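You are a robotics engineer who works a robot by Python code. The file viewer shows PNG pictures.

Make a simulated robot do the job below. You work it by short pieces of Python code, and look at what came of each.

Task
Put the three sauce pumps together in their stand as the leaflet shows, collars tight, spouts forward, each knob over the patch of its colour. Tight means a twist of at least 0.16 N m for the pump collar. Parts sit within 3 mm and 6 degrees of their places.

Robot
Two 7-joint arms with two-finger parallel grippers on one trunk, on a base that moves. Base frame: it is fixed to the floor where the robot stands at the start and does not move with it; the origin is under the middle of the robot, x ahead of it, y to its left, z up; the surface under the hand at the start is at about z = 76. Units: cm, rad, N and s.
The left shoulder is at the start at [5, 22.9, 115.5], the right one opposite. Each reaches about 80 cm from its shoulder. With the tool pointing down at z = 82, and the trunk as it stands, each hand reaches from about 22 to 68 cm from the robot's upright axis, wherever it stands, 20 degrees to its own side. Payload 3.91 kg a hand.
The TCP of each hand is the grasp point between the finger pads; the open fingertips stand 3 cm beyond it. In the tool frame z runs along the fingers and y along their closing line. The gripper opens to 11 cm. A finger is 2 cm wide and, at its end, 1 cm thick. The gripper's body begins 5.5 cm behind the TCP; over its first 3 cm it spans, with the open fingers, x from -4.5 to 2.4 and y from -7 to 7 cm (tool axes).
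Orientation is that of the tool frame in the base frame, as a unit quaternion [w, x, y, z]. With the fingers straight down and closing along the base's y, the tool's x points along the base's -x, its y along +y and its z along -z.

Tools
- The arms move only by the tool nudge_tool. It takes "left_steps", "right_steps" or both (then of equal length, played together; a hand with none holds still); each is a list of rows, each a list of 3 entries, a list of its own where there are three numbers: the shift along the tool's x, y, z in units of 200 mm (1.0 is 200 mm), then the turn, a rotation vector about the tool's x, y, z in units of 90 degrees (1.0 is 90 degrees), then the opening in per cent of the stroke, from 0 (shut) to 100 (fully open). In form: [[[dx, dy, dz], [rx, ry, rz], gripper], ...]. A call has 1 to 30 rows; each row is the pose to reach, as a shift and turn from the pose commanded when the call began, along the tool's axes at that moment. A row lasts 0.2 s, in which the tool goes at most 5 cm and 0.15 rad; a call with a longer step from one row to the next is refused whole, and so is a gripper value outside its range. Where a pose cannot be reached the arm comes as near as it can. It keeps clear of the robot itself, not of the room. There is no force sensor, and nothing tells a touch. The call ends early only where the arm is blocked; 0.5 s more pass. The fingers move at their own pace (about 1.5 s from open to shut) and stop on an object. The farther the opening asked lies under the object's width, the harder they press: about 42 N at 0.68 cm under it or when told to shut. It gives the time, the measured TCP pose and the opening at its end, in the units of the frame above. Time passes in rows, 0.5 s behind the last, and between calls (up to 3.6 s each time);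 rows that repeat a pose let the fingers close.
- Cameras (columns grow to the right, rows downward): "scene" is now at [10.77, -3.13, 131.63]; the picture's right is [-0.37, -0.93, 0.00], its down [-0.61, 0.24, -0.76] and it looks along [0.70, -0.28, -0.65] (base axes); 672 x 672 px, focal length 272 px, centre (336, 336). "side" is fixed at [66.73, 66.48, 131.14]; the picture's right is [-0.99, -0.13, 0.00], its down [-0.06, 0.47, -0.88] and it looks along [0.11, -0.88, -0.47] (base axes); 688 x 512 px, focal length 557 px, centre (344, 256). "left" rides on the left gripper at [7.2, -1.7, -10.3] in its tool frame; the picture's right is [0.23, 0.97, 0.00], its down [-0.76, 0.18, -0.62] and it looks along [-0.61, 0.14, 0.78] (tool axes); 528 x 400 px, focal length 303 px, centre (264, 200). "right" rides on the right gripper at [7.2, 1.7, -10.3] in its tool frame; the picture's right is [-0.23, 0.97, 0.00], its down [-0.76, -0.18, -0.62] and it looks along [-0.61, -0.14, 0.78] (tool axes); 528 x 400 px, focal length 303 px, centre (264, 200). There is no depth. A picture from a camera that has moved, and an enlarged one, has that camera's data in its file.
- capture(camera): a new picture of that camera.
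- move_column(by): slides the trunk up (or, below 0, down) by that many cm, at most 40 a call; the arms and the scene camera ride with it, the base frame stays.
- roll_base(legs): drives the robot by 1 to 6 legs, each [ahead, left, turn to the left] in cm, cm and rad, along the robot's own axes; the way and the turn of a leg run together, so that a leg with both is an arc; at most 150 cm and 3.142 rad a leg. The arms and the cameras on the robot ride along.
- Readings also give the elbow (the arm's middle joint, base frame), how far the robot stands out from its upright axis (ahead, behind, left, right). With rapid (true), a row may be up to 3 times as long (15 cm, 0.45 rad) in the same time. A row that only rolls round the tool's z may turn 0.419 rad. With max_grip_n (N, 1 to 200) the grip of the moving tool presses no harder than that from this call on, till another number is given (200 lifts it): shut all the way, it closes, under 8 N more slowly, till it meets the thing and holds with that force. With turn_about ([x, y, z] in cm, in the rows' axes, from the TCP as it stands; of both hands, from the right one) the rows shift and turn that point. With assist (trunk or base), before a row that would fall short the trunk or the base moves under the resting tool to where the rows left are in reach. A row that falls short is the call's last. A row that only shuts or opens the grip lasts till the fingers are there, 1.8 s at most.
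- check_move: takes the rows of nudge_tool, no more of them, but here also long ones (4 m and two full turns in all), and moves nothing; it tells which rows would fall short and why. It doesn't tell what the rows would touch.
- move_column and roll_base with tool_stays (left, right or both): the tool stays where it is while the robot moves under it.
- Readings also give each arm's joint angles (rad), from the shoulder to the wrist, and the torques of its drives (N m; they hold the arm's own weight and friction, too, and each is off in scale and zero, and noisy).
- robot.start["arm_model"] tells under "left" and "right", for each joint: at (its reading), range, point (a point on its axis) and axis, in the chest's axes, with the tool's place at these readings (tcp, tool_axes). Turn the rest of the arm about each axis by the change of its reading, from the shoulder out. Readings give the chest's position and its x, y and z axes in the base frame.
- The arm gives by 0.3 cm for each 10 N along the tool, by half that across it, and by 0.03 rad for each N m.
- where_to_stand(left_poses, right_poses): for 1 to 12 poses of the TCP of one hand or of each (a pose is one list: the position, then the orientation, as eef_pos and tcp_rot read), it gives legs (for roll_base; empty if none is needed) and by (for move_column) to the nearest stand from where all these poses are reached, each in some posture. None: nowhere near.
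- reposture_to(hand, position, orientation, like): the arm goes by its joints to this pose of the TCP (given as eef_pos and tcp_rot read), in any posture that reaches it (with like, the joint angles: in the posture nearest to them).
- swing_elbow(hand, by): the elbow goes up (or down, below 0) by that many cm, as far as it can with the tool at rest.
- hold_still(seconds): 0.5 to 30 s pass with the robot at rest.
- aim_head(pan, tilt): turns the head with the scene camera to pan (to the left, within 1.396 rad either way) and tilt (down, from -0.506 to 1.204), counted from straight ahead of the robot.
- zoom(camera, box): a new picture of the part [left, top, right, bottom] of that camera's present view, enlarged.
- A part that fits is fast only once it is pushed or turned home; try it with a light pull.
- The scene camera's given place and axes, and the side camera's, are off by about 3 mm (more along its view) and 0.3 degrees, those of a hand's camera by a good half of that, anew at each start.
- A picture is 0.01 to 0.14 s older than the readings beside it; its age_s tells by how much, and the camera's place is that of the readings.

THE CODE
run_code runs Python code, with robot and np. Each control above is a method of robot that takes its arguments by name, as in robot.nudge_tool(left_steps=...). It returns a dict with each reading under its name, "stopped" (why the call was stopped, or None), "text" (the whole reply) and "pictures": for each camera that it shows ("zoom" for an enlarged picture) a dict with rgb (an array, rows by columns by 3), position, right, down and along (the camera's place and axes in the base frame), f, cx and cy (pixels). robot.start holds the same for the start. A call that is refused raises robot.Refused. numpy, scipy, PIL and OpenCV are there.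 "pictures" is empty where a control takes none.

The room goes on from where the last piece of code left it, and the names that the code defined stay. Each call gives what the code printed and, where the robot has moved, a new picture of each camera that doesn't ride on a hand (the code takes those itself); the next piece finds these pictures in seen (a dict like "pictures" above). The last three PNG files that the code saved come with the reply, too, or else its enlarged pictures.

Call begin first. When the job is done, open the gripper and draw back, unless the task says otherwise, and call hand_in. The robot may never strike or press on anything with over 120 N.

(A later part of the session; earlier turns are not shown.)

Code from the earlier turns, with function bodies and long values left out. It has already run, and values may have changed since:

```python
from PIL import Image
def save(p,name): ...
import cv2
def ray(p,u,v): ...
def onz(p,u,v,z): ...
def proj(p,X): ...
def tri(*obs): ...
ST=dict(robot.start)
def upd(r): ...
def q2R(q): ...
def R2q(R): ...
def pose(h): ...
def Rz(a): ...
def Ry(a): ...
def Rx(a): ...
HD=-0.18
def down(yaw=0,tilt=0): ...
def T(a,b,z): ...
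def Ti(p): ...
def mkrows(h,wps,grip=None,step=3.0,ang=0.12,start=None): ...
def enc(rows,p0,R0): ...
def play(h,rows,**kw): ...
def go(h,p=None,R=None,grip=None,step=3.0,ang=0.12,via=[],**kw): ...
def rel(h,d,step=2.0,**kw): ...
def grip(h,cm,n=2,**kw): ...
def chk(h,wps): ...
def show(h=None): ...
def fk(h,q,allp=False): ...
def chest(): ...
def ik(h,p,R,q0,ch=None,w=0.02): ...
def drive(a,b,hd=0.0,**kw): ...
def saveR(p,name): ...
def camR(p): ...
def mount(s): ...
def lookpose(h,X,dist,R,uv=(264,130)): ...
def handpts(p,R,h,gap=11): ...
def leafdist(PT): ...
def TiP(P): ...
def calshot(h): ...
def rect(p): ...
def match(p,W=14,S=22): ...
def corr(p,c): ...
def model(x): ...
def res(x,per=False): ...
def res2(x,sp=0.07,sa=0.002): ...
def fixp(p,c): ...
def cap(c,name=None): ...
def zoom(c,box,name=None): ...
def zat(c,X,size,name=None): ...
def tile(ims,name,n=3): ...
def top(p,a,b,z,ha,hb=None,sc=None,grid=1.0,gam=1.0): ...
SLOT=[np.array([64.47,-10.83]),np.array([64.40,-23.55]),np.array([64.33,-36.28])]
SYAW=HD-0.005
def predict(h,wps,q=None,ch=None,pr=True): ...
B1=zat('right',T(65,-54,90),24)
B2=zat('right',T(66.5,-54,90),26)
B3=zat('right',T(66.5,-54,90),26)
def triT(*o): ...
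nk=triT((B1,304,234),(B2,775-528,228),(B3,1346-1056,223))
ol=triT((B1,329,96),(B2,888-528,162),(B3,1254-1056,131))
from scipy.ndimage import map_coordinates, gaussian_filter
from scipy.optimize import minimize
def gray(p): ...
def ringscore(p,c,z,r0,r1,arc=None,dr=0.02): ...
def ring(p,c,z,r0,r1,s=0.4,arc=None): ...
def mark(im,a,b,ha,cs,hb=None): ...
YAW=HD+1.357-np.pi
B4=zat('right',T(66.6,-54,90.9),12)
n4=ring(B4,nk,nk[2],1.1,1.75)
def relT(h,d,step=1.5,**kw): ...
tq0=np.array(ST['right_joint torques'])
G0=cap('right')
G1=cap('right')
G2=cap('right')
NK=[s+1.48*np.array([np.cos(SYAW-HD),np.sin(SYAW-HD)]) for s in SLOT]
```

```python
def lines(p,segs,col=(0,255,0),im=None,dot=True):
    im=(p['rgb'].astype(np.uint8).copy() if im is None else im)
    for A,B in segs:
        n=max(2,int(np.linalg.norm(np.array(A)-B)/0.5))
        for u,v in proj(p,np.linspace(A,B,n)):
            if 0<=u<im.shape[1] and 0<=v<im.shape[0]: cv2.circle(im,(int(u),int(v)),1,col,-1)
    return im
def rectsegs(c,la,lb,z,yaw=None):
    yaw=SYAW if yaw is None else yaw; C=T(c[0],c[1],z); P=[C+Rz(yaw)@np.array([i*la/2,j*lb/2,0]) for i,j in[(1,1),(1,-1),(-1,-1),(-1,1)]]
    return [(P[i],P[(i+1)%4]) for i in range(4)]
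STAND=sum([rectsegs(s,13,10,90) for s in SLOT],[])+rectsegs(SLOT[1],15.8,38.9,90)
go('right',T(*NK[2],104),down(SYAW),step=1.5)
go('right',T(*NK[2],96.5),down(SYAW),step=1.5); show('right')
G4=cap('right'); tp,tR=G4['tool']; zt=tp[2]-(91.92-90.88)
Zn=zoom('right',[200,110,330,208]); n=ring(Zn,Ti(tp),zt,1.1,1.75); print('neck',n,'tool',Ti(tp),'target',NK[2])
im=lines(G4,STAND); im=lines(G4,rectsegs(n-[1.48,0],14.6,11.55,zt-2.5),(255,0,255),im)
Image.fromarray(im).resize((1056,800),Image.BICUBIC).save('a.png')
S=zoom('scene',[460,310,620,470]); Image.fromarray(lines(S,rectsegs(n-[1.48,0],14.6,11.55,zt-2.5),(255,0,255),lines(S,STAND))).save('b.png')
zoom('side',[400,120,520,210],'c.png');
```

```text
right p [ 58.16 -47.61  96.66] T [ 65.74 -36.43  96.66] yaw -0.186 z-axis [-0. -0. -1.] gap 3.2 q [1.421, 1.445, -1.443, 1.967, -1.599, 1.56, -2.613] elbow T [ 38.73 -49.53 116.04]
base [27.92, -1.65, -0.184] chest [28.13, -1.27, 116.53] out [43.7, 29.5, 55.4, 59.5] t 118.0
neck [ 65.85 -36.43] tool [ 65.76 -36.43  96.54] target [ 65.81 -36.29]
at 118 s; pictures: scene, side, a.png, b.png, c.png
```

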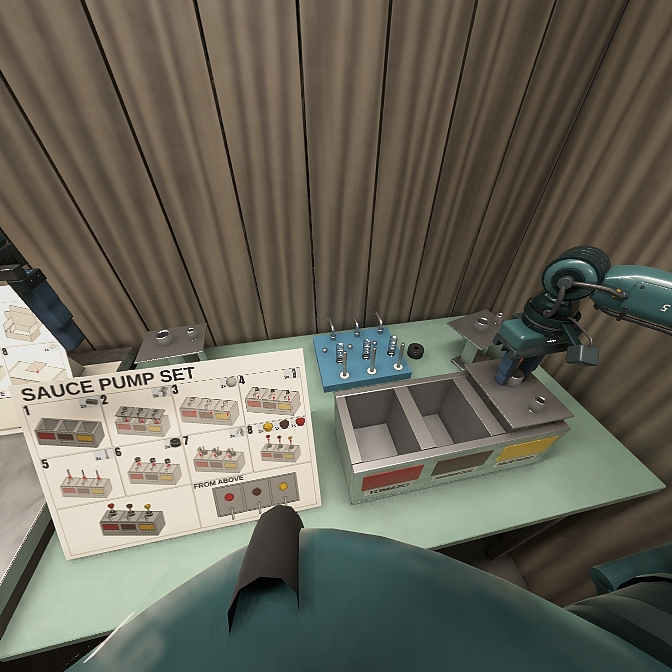

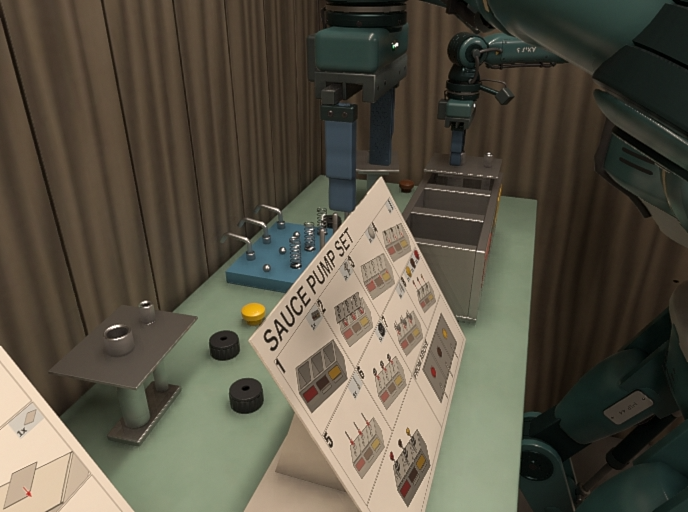

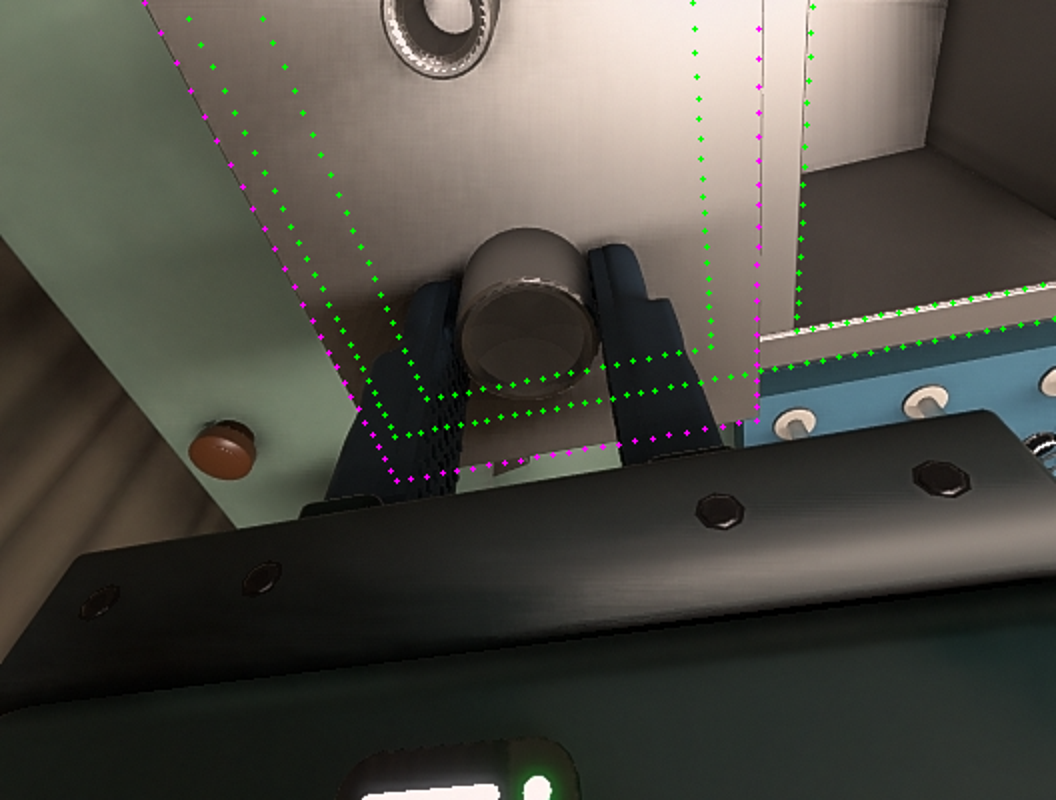

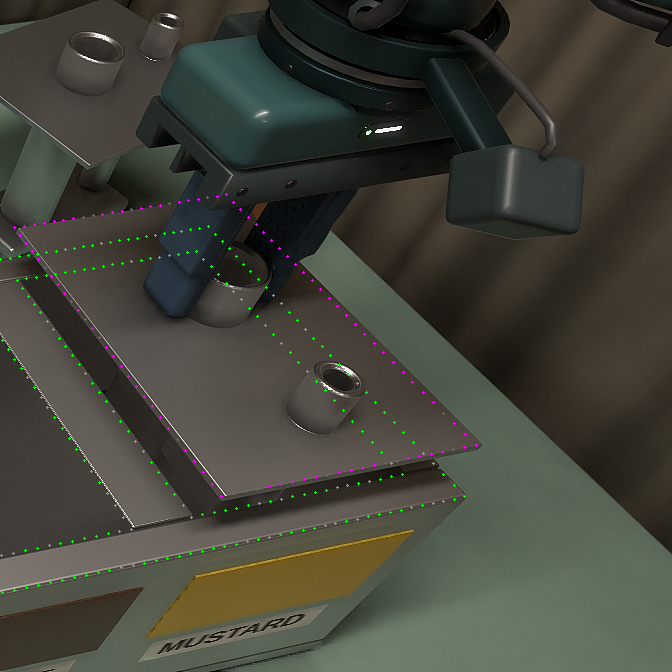

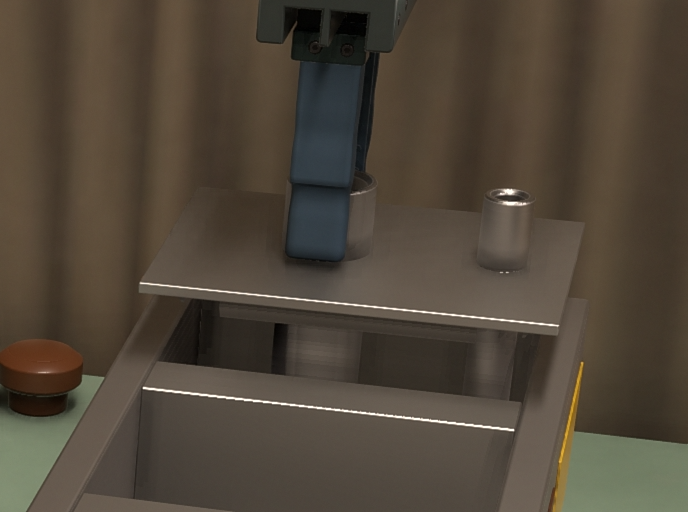

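```python
def jac(h):
    c,Rc=chest(); p,R,pts,axs=fk(h,ST[h+'_joint angles'],True)
    return np.vstack([(np.cross(axs,p-pts)/100@Rc.T).T,(axs@Rc.T).T])
def tq(h,n=1):
    t=[np.array(ST[h+'_joint torques'])]
    for i in range(n-1): upd(robot.hold_still(seconds=0.5)); t.append(np.array(ST[h+'_joint torques']))
    return np.mean(t,0)
WT=np.array([.15,.15,.15,.1,.04,.04,.02])
def force(h,t0,t=None):
    t=tq(h) if t is None else t; J=jac(h)
    A=np.vstack([J.T/WT[:,None],np.diag([0,0,0,3,3,1.])]); F=np.linalg.lstsq(A,np.r_[-(t-t0)/WT,np.zeros(6)],rcond=None)[0]
    return np.r_[Ti(F[:3]),Ti(F[3:])]
def press(h,total,dz,flim=8,t0=None,pr=True,d=(0,0,-1)):
    "go down in steps till the estimated upward force passes flim"
    t0=tq(h) if t0 is None else t0; done=0; z0=pose(h)[0]
    while done<total-1e-6:
        s=min(dz,total-done); relT(h,np.array(d)*s,step=1.0); done+=s; F=force(h,t0)
        if pr: print('%.2f'%done,Ti(pose(h)[0]),F)
        if F[:3]@np.array(d)<-flim: break
    return done,F
relT('right',[0,0.07,-0.7])
t0=tq('right',2)
press('right',2.5,0.25,flim=9,t0=t0)
G5=cap('right')
zoom('side',[400,120,520,210],'c.png');
```

```text
0.25 [ 65.82 -36.21  95.55] [-1.42  0.32  0.29 -0.04 -0.31 -0.04]
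0.50 [ 65.86 -36.3   95.27] [-0.38  0.07  1.81 -0.    0.02 -0.01]
0.75 [ 65.8  -36.41  95.17] [ 2.34  0.78  1.35 -0.15  0.52  0.02]
1.00 [ 65.75 -36.23  94.8 ] [-0.63 -0.09  0.82  0.01 -0.15  0.05]
1.25 [ 65.88 -36.29  94.68] [ 0.44 -0.2   1.48  0.05  0.15  0.02]
1.50 [ 65.85 -36.34  94.32] [ 2.77  0.89  0.66 -0.16  0.51  0.02]
1.75 [ 65.85 -36.37  94.17] [ 1.74  0.35  2.52 -0.03  0.37 -0.04]
2.00 [ 65.96 -36.3   93.89] [ 4.78  1.01  2.04 -0.2   0.54  0.09]
2.25 [ 65.78 -36.3   93.83] [ 3.    0.76  3.59 -0.18  0.14  0.04]
2.50 [ 65.78 -36.3   93.82] [ 2.59 -0.4  10.5  -0.11  0.33  0.02]
at 124 s; pictures: scene, side, c.png
```

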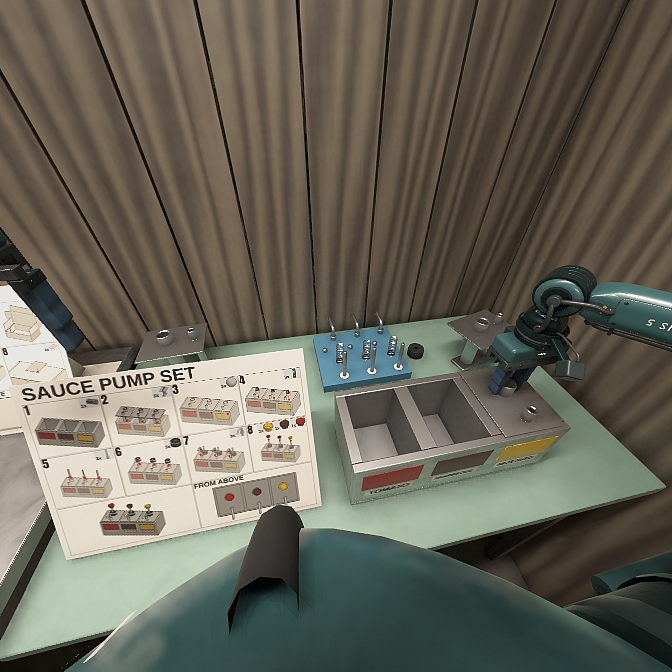

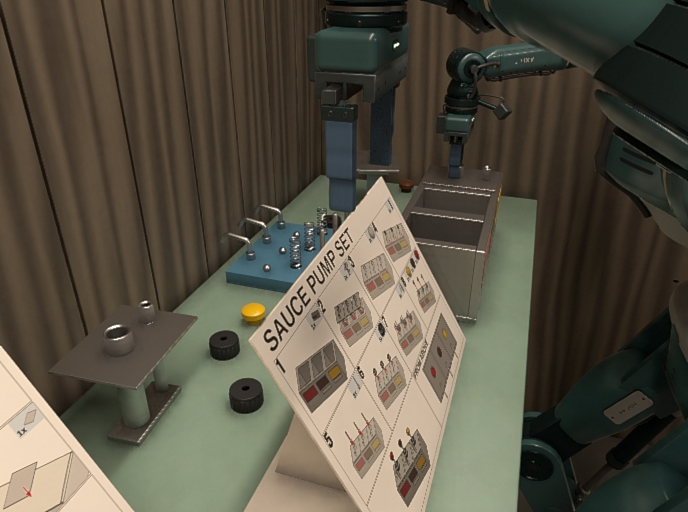

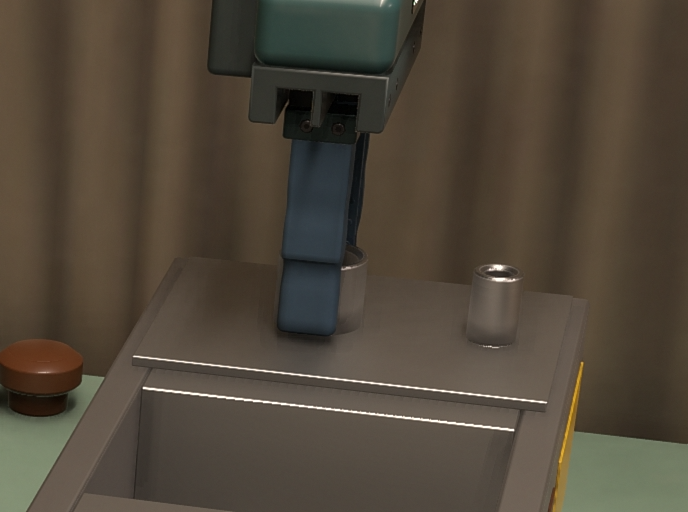

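```python
relT('right',[0,0,0.2]); grip('right',6.5,n=2)
relT('right',[0,0,9],step=2.5)
P3=zat('right',T(65.5,-36.3,91),22)
go('right',T(78,-40,105),down(HD-0.3),grip=100); B1=zat('right',T(85.5,-46.5,89),27)
go('right',T(84,-41,104),down(HD-1.3)); B2=zat('right',T(85.5,-46.5,89),27); show('right')
go('right',T(87,-43,104),down(HD-2.1)); B3=zat('right',T(85.5,-46.5,89),27); show('right')
tile([B1,B2,B3,lines(P3,rectsegs(SLOT[2],14.6,11.55,90.3),(255,0,255),lines(P3,STAND[-4:]))],'a.png')
```

```text
right p [ 75.14 -55.19 103.86] T [ 83.81 -40.85 103.86] yaw -1.477 z-axis [ 0.  0. -1.] gap 11.0 q [1.607, 0.874, -1.396, 0.967, -1.665, 1.749, -1.756] elbow T [ 54.47 -41.81 117.92]
base [27.92, -1.65, -0.184] chest [28.12, -1.24, 116.56] out [63.0, 29.5, 55.4, 51.7] t 130.5
right p [ 77.98 -58.13 104.07] T [ 87.13 -43.23 104.07] yaw -2.281 z-axis [-0.   -0.01 -1.  ] gap 11.0 q [1.637, 0.695, -1.403, 0.572, -1.728, 1.73, -1.171] elbow T [ 58.04 -37.21 118.93]
base [27.92, -1.65, -0.184] chest [28.1, -1.24, 116.56] out [66.9, 29.5, 55.4, 52.0] t 132.5
at 132 s; pictures: scene, side, a.png
```

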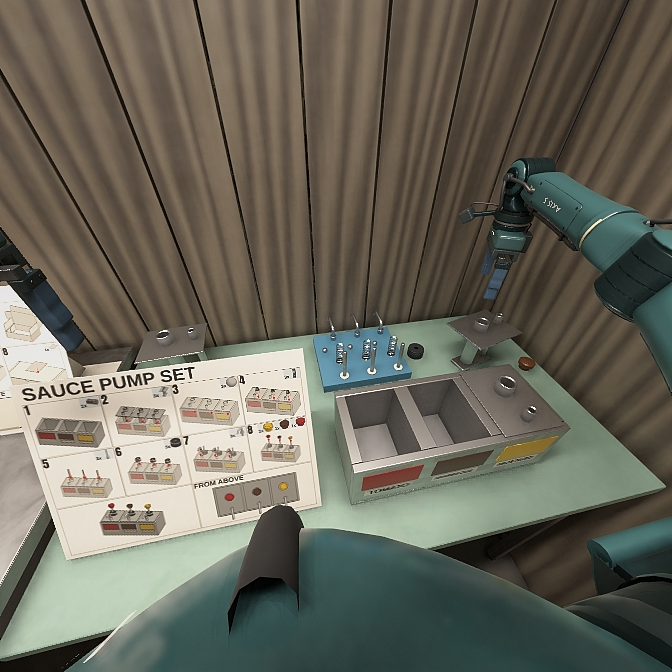

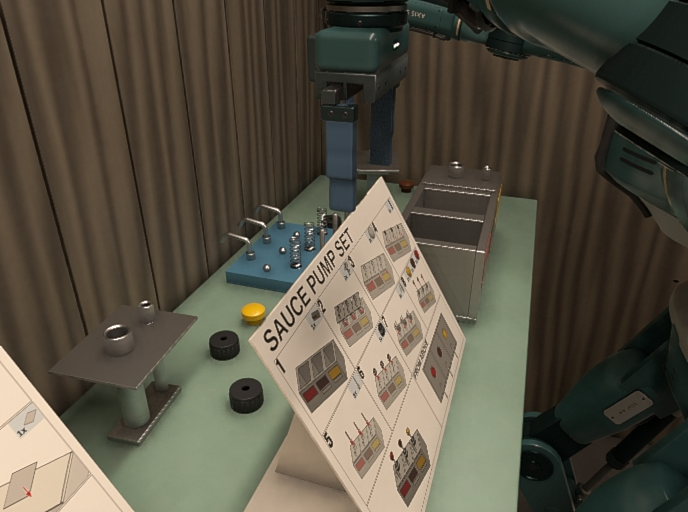

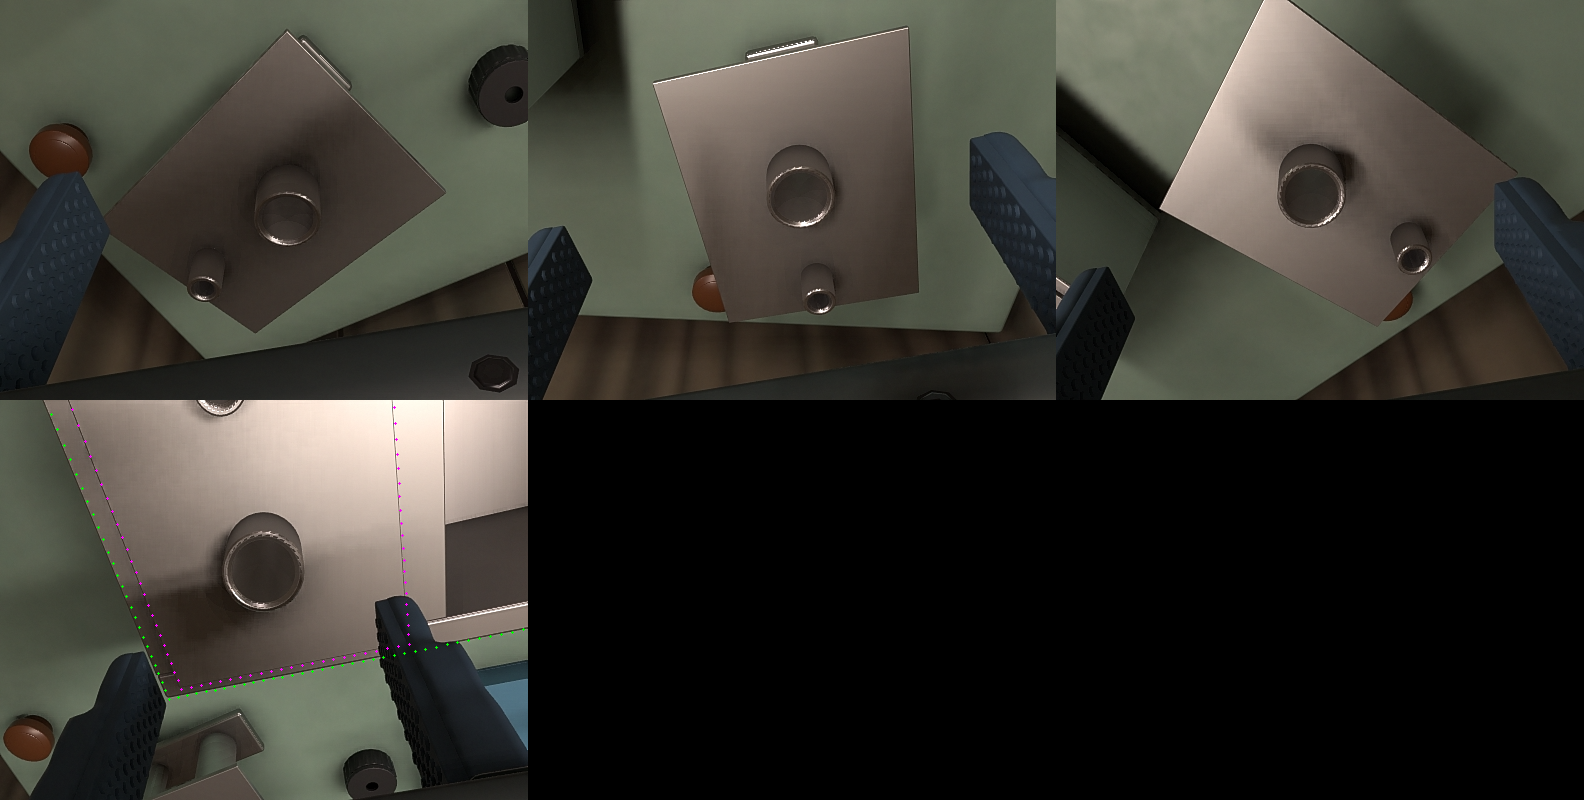

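```python
c3=triT((B1,287,31),(B2,654-528,83),(B3,1160-1056,208))
c4=triT((B1,447,191),(B2,908-528,27))
c1=triT((B1,255,333),(B2,919-528,292))
c2=triT((B2,730-528,321),(B3,1379-1056,326))
nk=triT((B1,288,218),(B2,801-528,196),(B3,1312-1056,196))
ol=triT((B1,204,287),(B2,820-528,300),(B3,1414-1056,258))
cen=(c1+c2+c3+c4)/4; ax=(c1+c2-c3-c4); ang=np.arctan2(ax[1],ax[0]); print(cen,ang,np.arctan2(*(ol-nk)[1::-1]))
NKs=np.array([ring(b,nk,90.88,1.1,1.75) for b in (B1,B2,B3)]); print(NKs)
nk2=NKs.mean(0); YAW=HD+ang
go('right',T(*nk2,100),down(YAW),grip=55)
go('right',T(*nk2,95.5),down(YAW),step=1.5); show('right')
B4=zat('right',T(*nk2,90.9),12); n4=ring(B4,nk2,90.88,1.1,1.75)
print(n4,'tool',Ti(B4['tool'][0]))
tile([cap('right'),mark(top(B4,*nk2,90.88,3,gam=.7),*nk2,3,[(n4,1.6)])],'a.png')
```

```text
[ 78.87 -41.17  88.68] [0.08 0.04 0.09]
[ 89.71 -38.24  89.08] [0.05 0.05]
[ 93.29 -52.13  88.95] [0.02 0.02]
[ 82.29 -55.66  88.04] [0.08 0.08]
[ 85.79 -45.3   91.09] [0.09 0.09 0.14]
[ 87.33 -51.38  91.06] [0.06 0.06 0.08]
[ 86.04 -46.8   88.69] -1.3289759580636975 -1.3223357539118838
[[ 86.07 -45.4 ]
 [ 85.75 -45.45]
 [ 85.68 -45.49]]
right p [ 76.48 -59.98  95.57] T [ 85.98 -45.32  95.57] yaw -1.507 z-axis [-0.  0. -1.] gap 6.07 q [1.477, 0.766, -1.41, 0.63, -1.689, 1.574, -1.957] elbow T [ 56.53 -39.1  115.01]
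base [27.92, -1.65, -0.184] chest [28.12, -1.25, 116.56] out [64.0, 29.5, 55.4, 54.0] t 135.2
[ 85.86 -45.5 ] tool [ 85.88 -45.37  95.59]
at 135 s; pictures: scene, side, a.png
```

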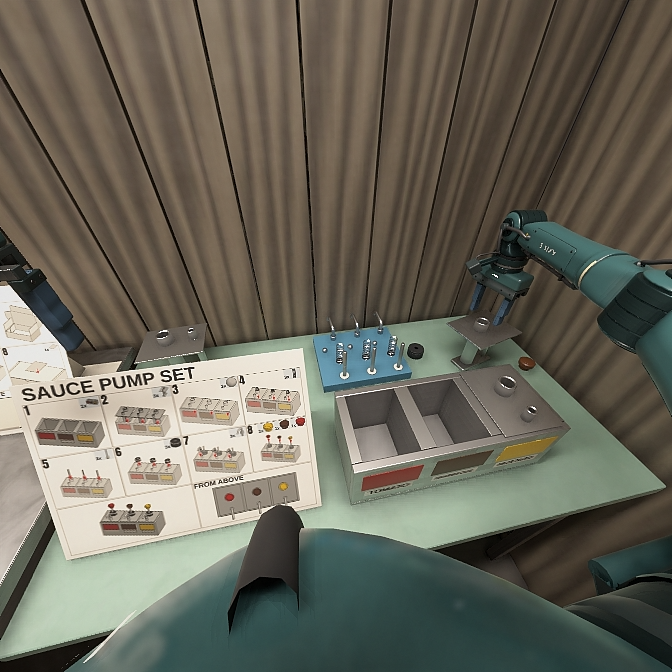

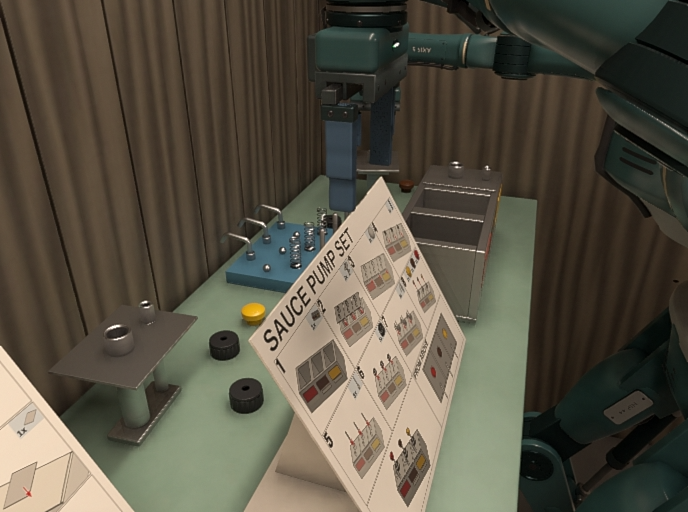

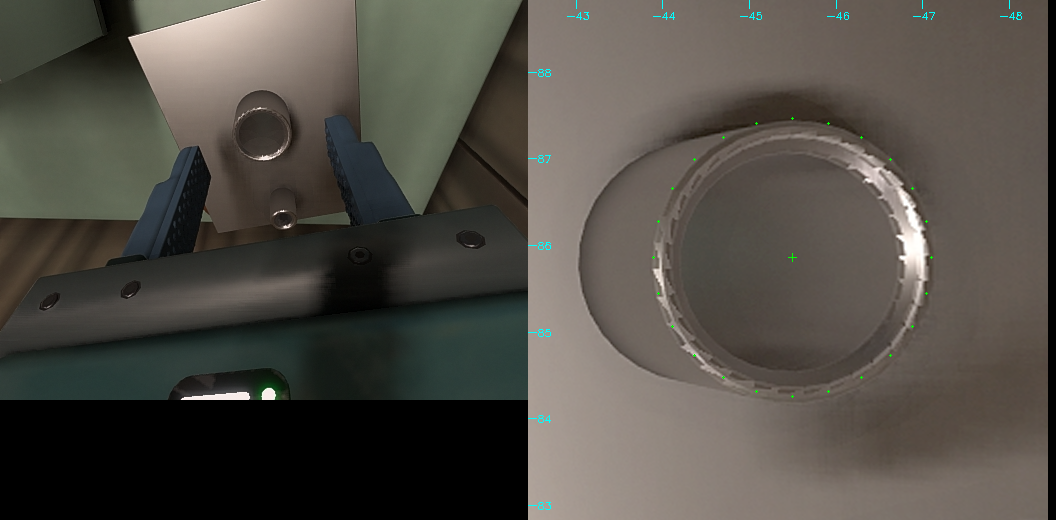

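```python
relT('right',[-0.03,-0.08,91.88-95.58],step=1.0)
print(grip('right',0,n=3)); show('right')
G1=cap('right')
relT('right',[0,0,3],step=1.0); G2=cap('right')
print(predict('right',[(T(*nk2,109.5),down(YAW)),(T(80,-28,109.5),down(YAW-0.9)),(T(*NK[1],109.5),down(SYAW-np.pi))]))
go('right',T(*nk2,109.5),down(YAW),step=2)
go('right',T(80,-28,109.5),down(YAW-0.9),step=2,ang=0.08)
go('right',T(*NK[1],109.5),down(SYAW-np.pi),step=2,ang=0.08); show('right')
G3=cap('right'); tile([G1,G2,G3],'a.png')
zoom('side',[380,80,540,260],'c.png');
```

```text
3.2
right p [ 76.25 -60.08  91.87] T [ 85.77 -45.46  91.87] yaw -1.509 z-axis [ 0. -0. -1.] gap 3.2 q [1.41, 0.756, -1.408, 0.607, -1.681, 1.504, -1.969] elbow T [ 56.6  -38.85 113.27]
base [27.92, -1.65, -0.184] chest [28.11, -1.24, 116.56] out [63.9, 29.5, 55.4, 54.1] t 137.5
right q [ 1.7   1.11 -1.31  2.04 -1.34  1.88  0.98] err 0.00 elbow [ 48.26 -46.01 119.04] min b -53.0 leaflet 19.7
[ 1.7   1.11 -1.31  2.04 -1.34  1.88  0.98]
right p [ 60.51 -34.92 109.48] T [ 65.78 -23.52 109.48] yaw 2.951 z-axis [-0.  0. -1.] gap 3.2 q [1.751, 1.121, -1.374, 2.046, -1.33, 1.848, 0.977] elbow T [ 48.02 -46.04 119.76]
base [27.92, -1.65, -0.184] chest [28.18, -1.17, 116.76] out [47.9, 29.5, 55.4, 56.5] t 146.2
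at 146 s; pictures: scene, side, a.png, c.png
```

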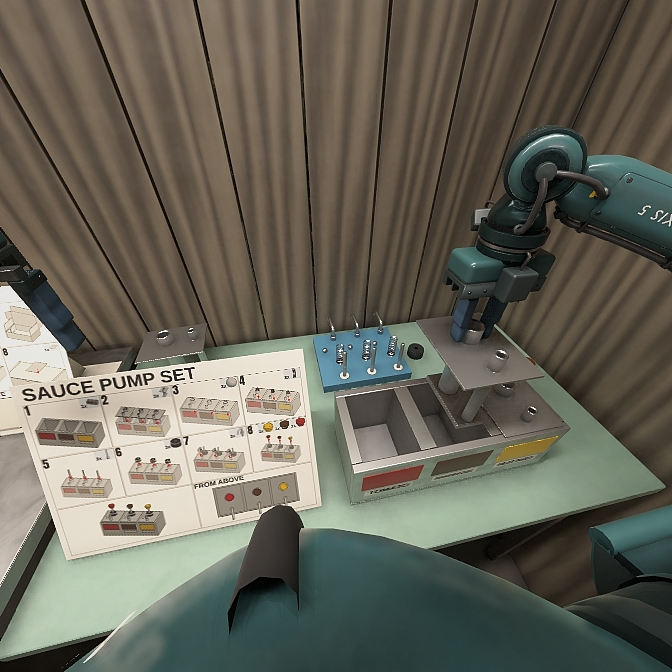

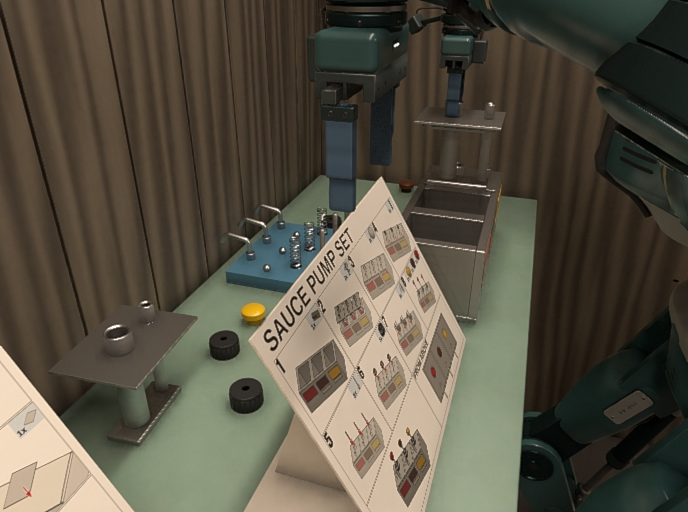

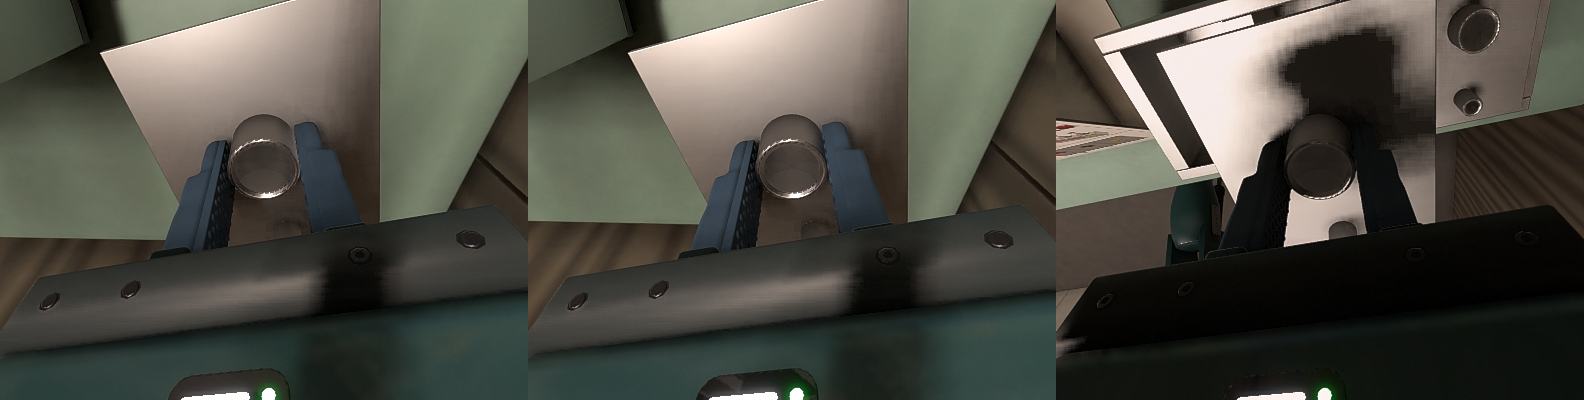

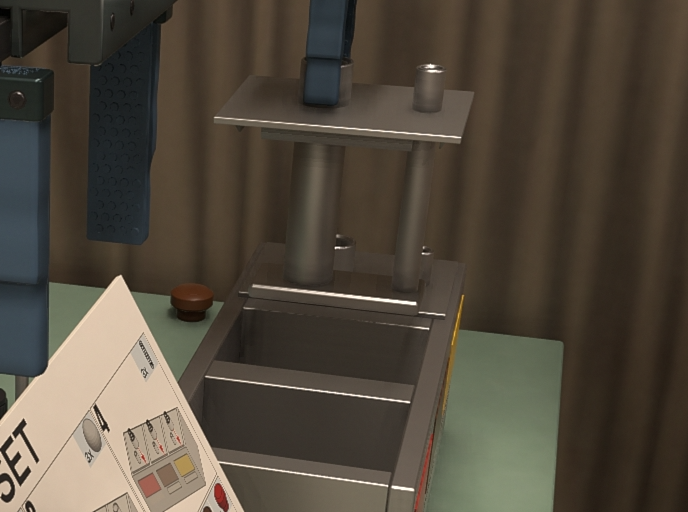

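```python
def settle(s=0.6): upd(robot.hold_still(seconds=s))
def bodycheck(h,k,dz):
    settle(); G4=cap(h); tp,tR=G4['tool']; zt=tp[2]-dz
    u,v=proj(G4,[tp[0],tp[1],zt]); Zn=zoom(h,[u-66,v-50,u+66,v+50]); n=ring(Zn,Ti(tp),zt,1.1,1.75); print('neck',n,'tool',Ti(tp),'target',NK[k])
    im=lines(G4,STAND); im=lines(G4,rectsegs(n-[1.48,0],14.6,11.55,zt-2.5),(255,0,255),im)
    Image.fromarray(im).resize((1056,800),Image.BICUBIC).save('a.png')
    S=zat('scene',T(*SLOT[k],91),28); Image.fromarray(lines(S,rectsegs(n-[1.48,0],14.6,11.55,zt-2.5),(255,0,255),lines(S,STAND))).save('b.png')
go('right',T(*NK[1],104),down(SYAW-np.pi),step=1.5)
go('right',T(*NK[1],96.3),down(SYAW-np.pi),step=1.5); show('right')
bodycheck('right',1,1.0)
```

```text
right p [ 60.63 -35.02  96.17] T [ 65.92 -23.6   96.17] yaw 2.963 z-axis [ 0.  0. -1.] gap 3.2 q [1.494, 1.173, -1.538, 2.122, -1.616, 1.552, 0.949] elbow T [ 46.96 -46.69 115.7 ]
base [27.92, -1.65, -0.184] chest [28.19, -1.31, 116.82] out [48.0, 29.5, 55.4, 56.9] t 149.2
neck [ 65.9  -23.59] tool [ 65.97 -23.57  96.27] target [ 65.88 -23.56]
at 150 s; pictures: scene, side, a.png, b.png
```

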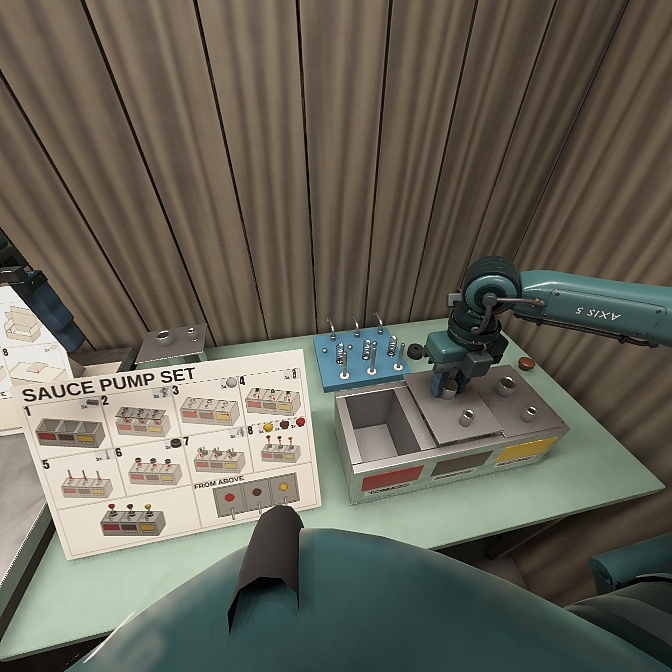

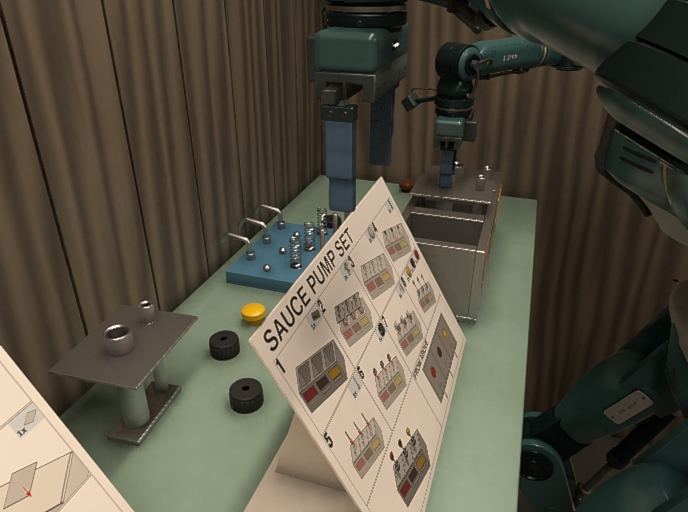

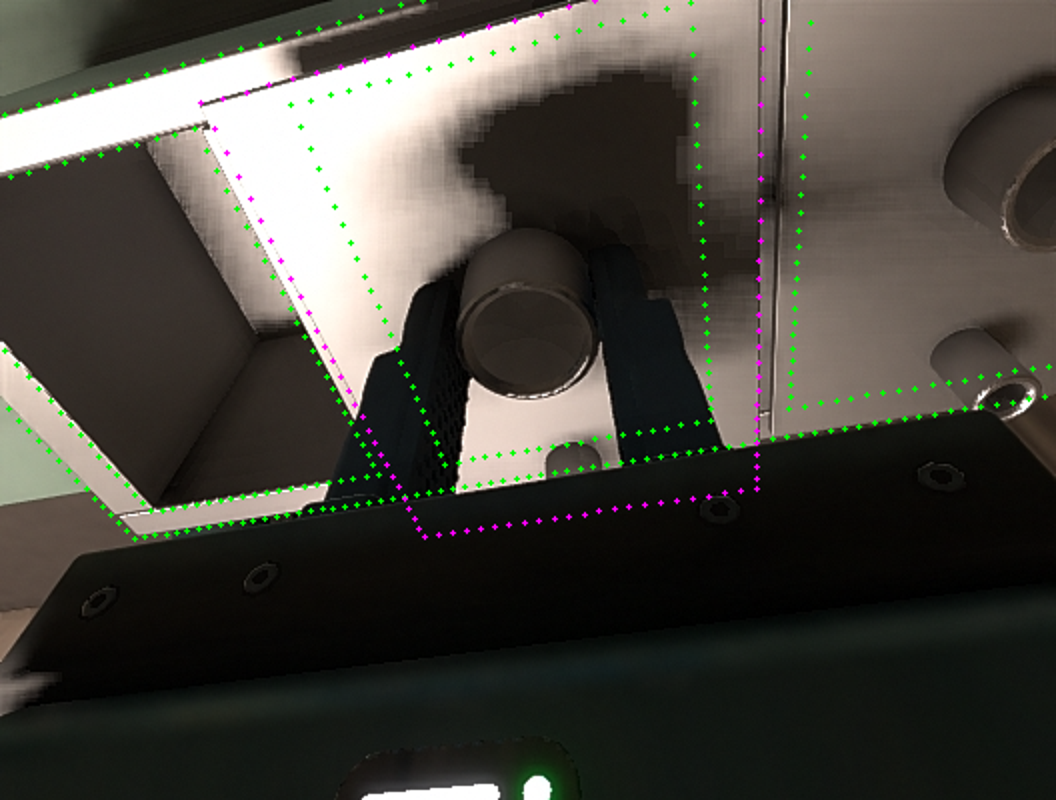

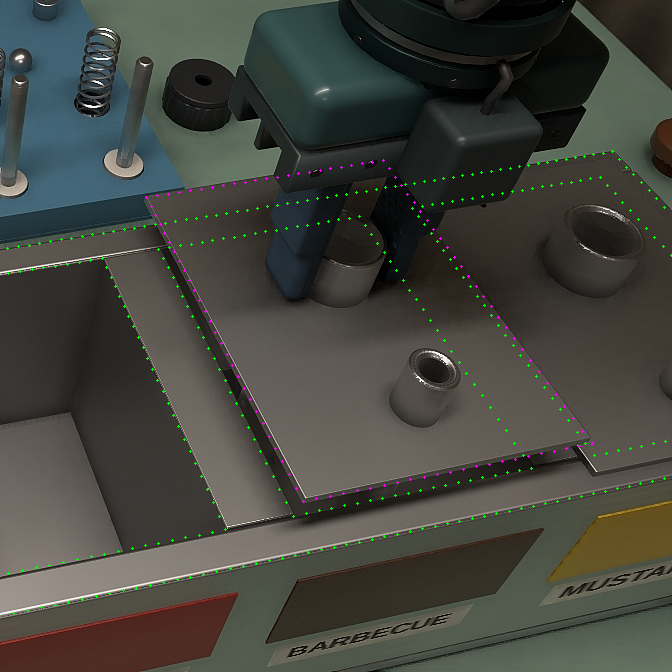

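```python
relT('right',[0,0,-0.7]); t0=tq('right',2)
d,F=press('right',2.3,0.3,flim=8,t0=t0)
zoom('side',[400,130,520,220],'c.png')
if pose('right')[0][2]<94.0:
    relT('right',[0,0,0.15]); grip('right',6.5,n=2); relT('right',[0,0,12],step=2.5); settle()
    P2=cap('right'); Image.fromarray(lines(P2,rectsegs(SLOT[2],14.6,11.55,90.3)+rectsegs(SLOT[1],14.6,11.55,90.3),(255,0,255),lines(P2,STAND[-4:]))).resize((1056,800),Image.BICUBIC).save('a.png')
```

```text
0.30 [ 65.94 -23.52  95.3 ] [ 3.05  1.81  1.22 -0.35  0.74  0.05]
0.60 [ 65.93 -23.56  94.92] [-0.16 -0.07  0.67  0.    0.04 -0.02]
0.90 [ 66.   -23.54  94.73] [ 0.17 -0.12  0.72  0.    0.09  0.  ]
1.20 [ 65.95 -23.6   94.56] [ 1.42 -0.27  1.14  0.1   0.41  0.03]
1.50 [ 65.92 -23.65  94.19] [-0.73  0.09  3.9   0.05  0.5  -0.02]
1.80 [ 65.78 -23.61  94.14] [-2.    0.97  8.19 -0.32  0.67  0.01]
at 154 s; pictures: scene, side, c.png
```

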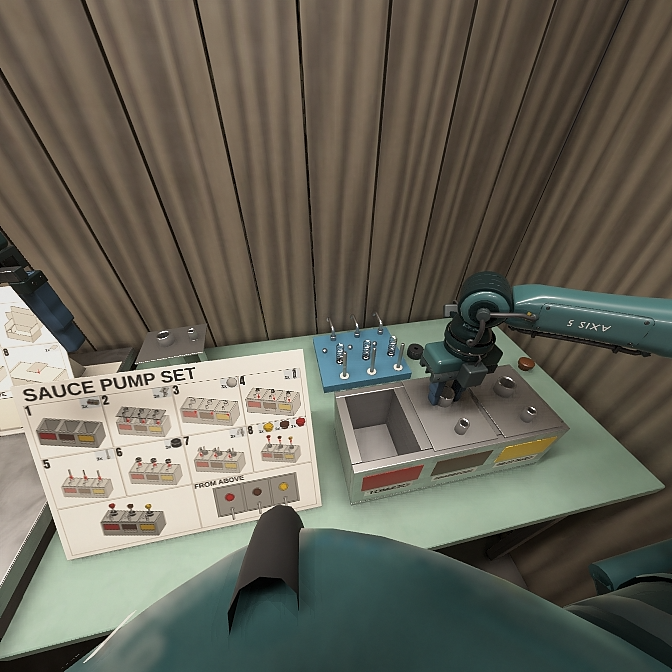

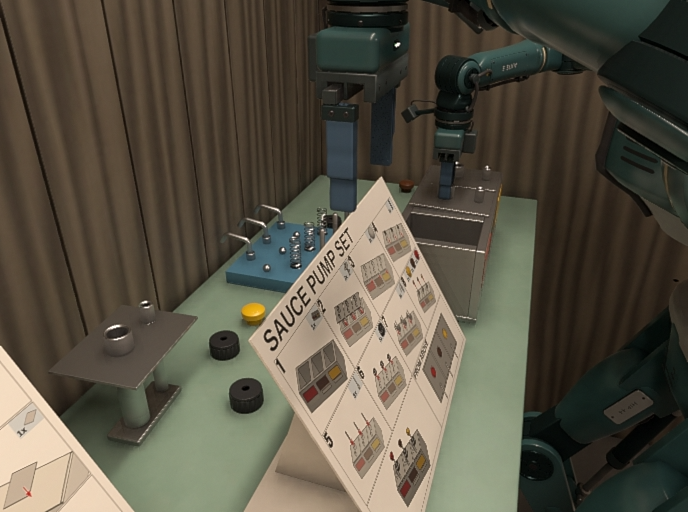

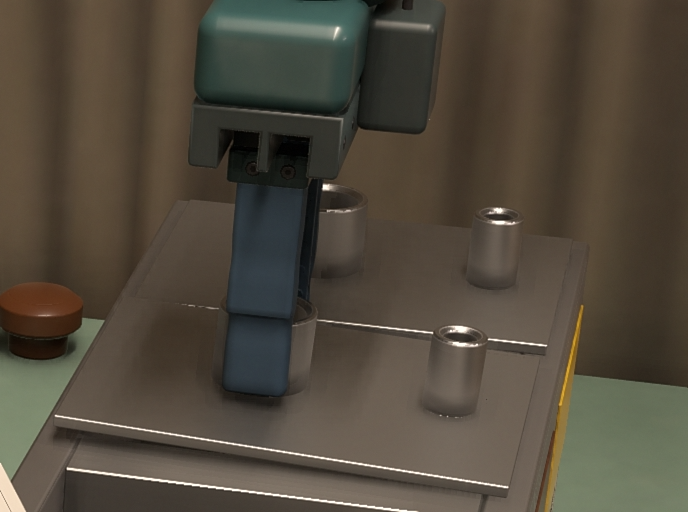

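```python
Ga=cap('right')
relT('right',[0,0,0.8]); Gb=cap('right'); sa=zoom('side',[400,130,520,220])
relT('right',[-0.17,0,0]); t0=tq('right',2)
d,F=press('right',1.5,0.25,flim=8,t0=t0)
sb=zoom('side',[400,130,520,220]); tile([sa,sb],'c.png'); tile([Ga,Gb,cap('right')],'a.png')
```

```text
0.25 [ 65.73 -23.56  94.4 ] [-2.13 -1.63  0.76  0.27 -0.38 -0.02]
0.50 [ 65.76 -23.55  94.03] [-1.86 -1.52  1.17  0.31 -0.38 -0.05]
0.75 [ 65.78 -23.47  94.02] [-1.49 -0.89  4.88  0.21 -0.09 -0.08]
1.00 [ 65.75 -23.63  93.79] [ 1.07 -0.35  5.57  0.04  0.28 -0.02]
1.25 [ 65.74 -23.63  93.79] [ 3.49 -0.4  10.58 -0.23  0.6  -0.  ]
at 158 s; pictures: scene, side, c.png, a.png
```

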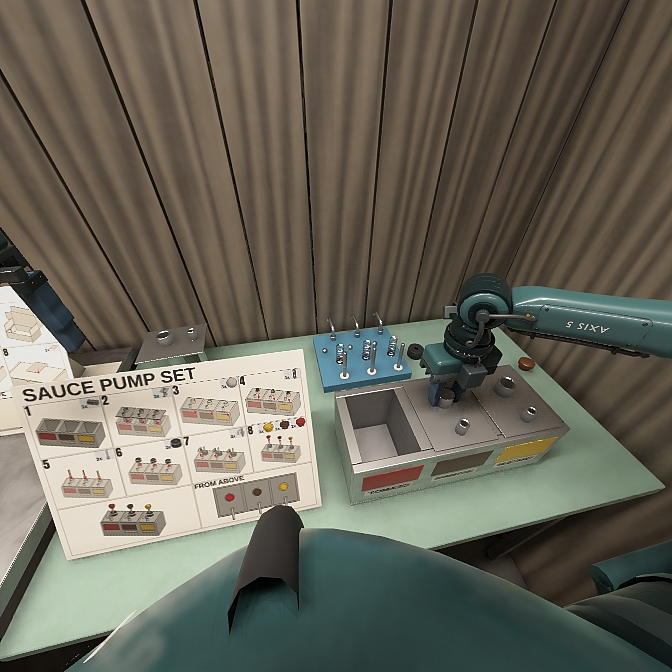

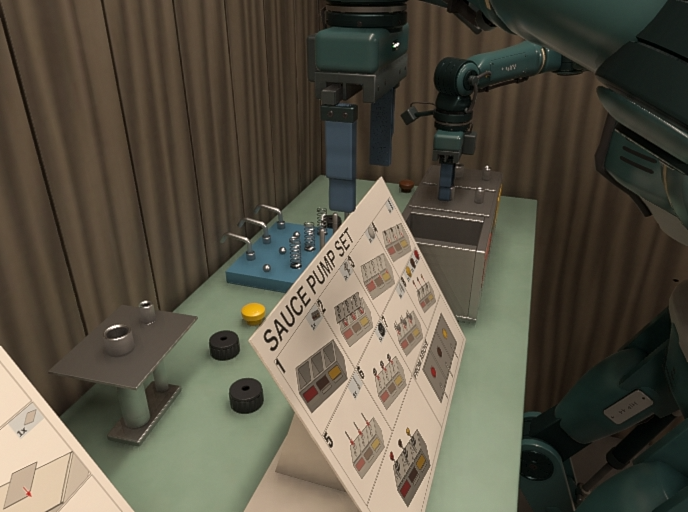

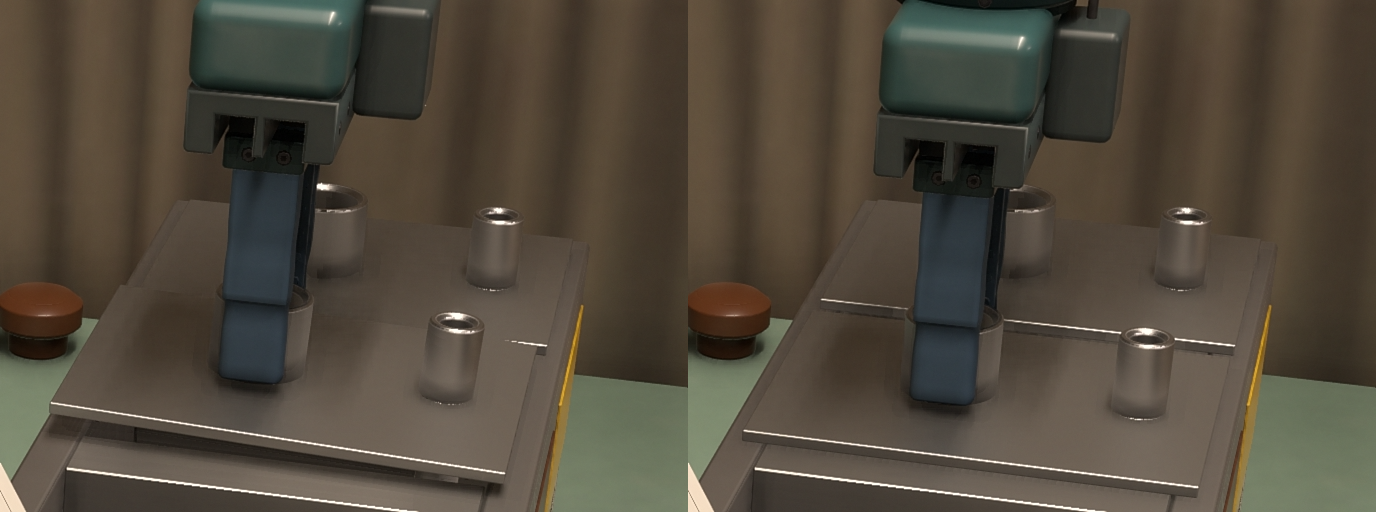

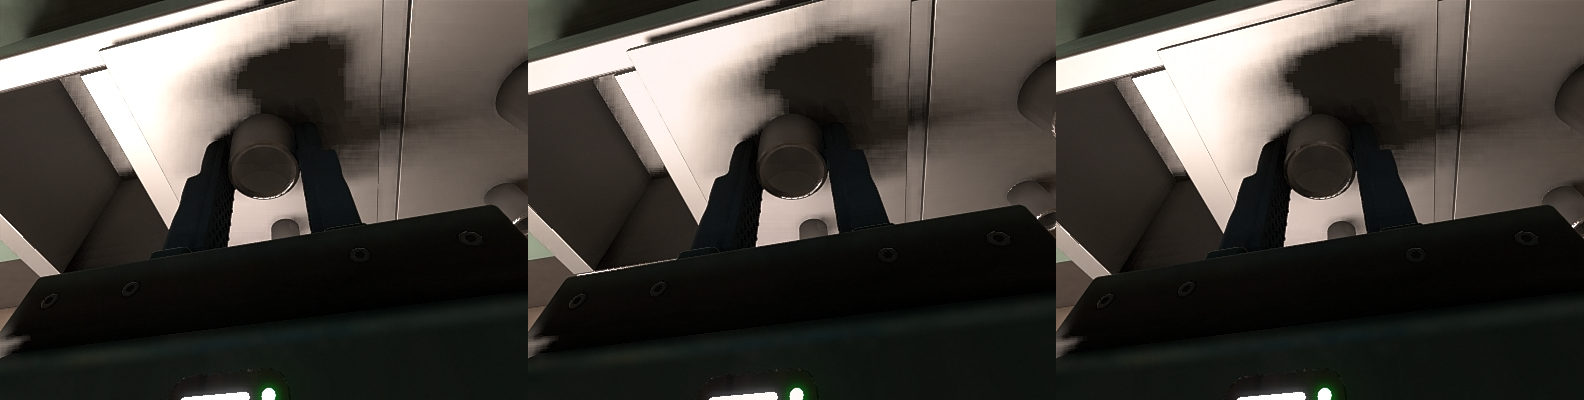

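```python
relT('right',[0,0,0.15]); grip('right',6.5,n=2); relT('right',[0,0,12],step=2.5)
go('right',T(68,-28,110),down(SYAW-np.pi),grip=100); settle()
P2=cap('right'); Image.fromarray(lines(P2,rectsegs(SLOT[2],14.6,11.55,90.3)+rectsegs(SLOT[1],14.6,11.55,90.3),(255,0,255),lines(P2,STAND[-4:]))).resize((1056,800),Image.BICUBIC).save('a.png')
go('right',T(66,-26,114),down(HD-1.5)); show()
SB=zoom('side',[40,280,220,460],'b.png')
```

```text
left p [ 71.41  19.43 116.04] T [ 66.78  31.9  116.04] yaw -0.180 z-axis [ 0.  0. -1.] gap 11.01 q [2.286, 1.044, -1.848, 1.902, -1.126, 1.789, -2.285] elbow T [ 46.16  52.64 127.92]
right p [ 60.25 -37.65 114.22] T [ 66.02 -26.26 114.22] yaw -1.676 z-axis [-0.  0. -1.] gap 10.98 q [1.85, 1.138, -1.358, 1.95, -1.269, 1.953, -0.763] elbow T [ 47.41 -46.46 121.67]
base [27.92, -1.65, -0.184] chest [28.03, -1.21, 116.91] out [45.1, 29.5, 55.5, 56.8] t 165.7
at 166 s; pictures: scene, side, a.png, b.png
```

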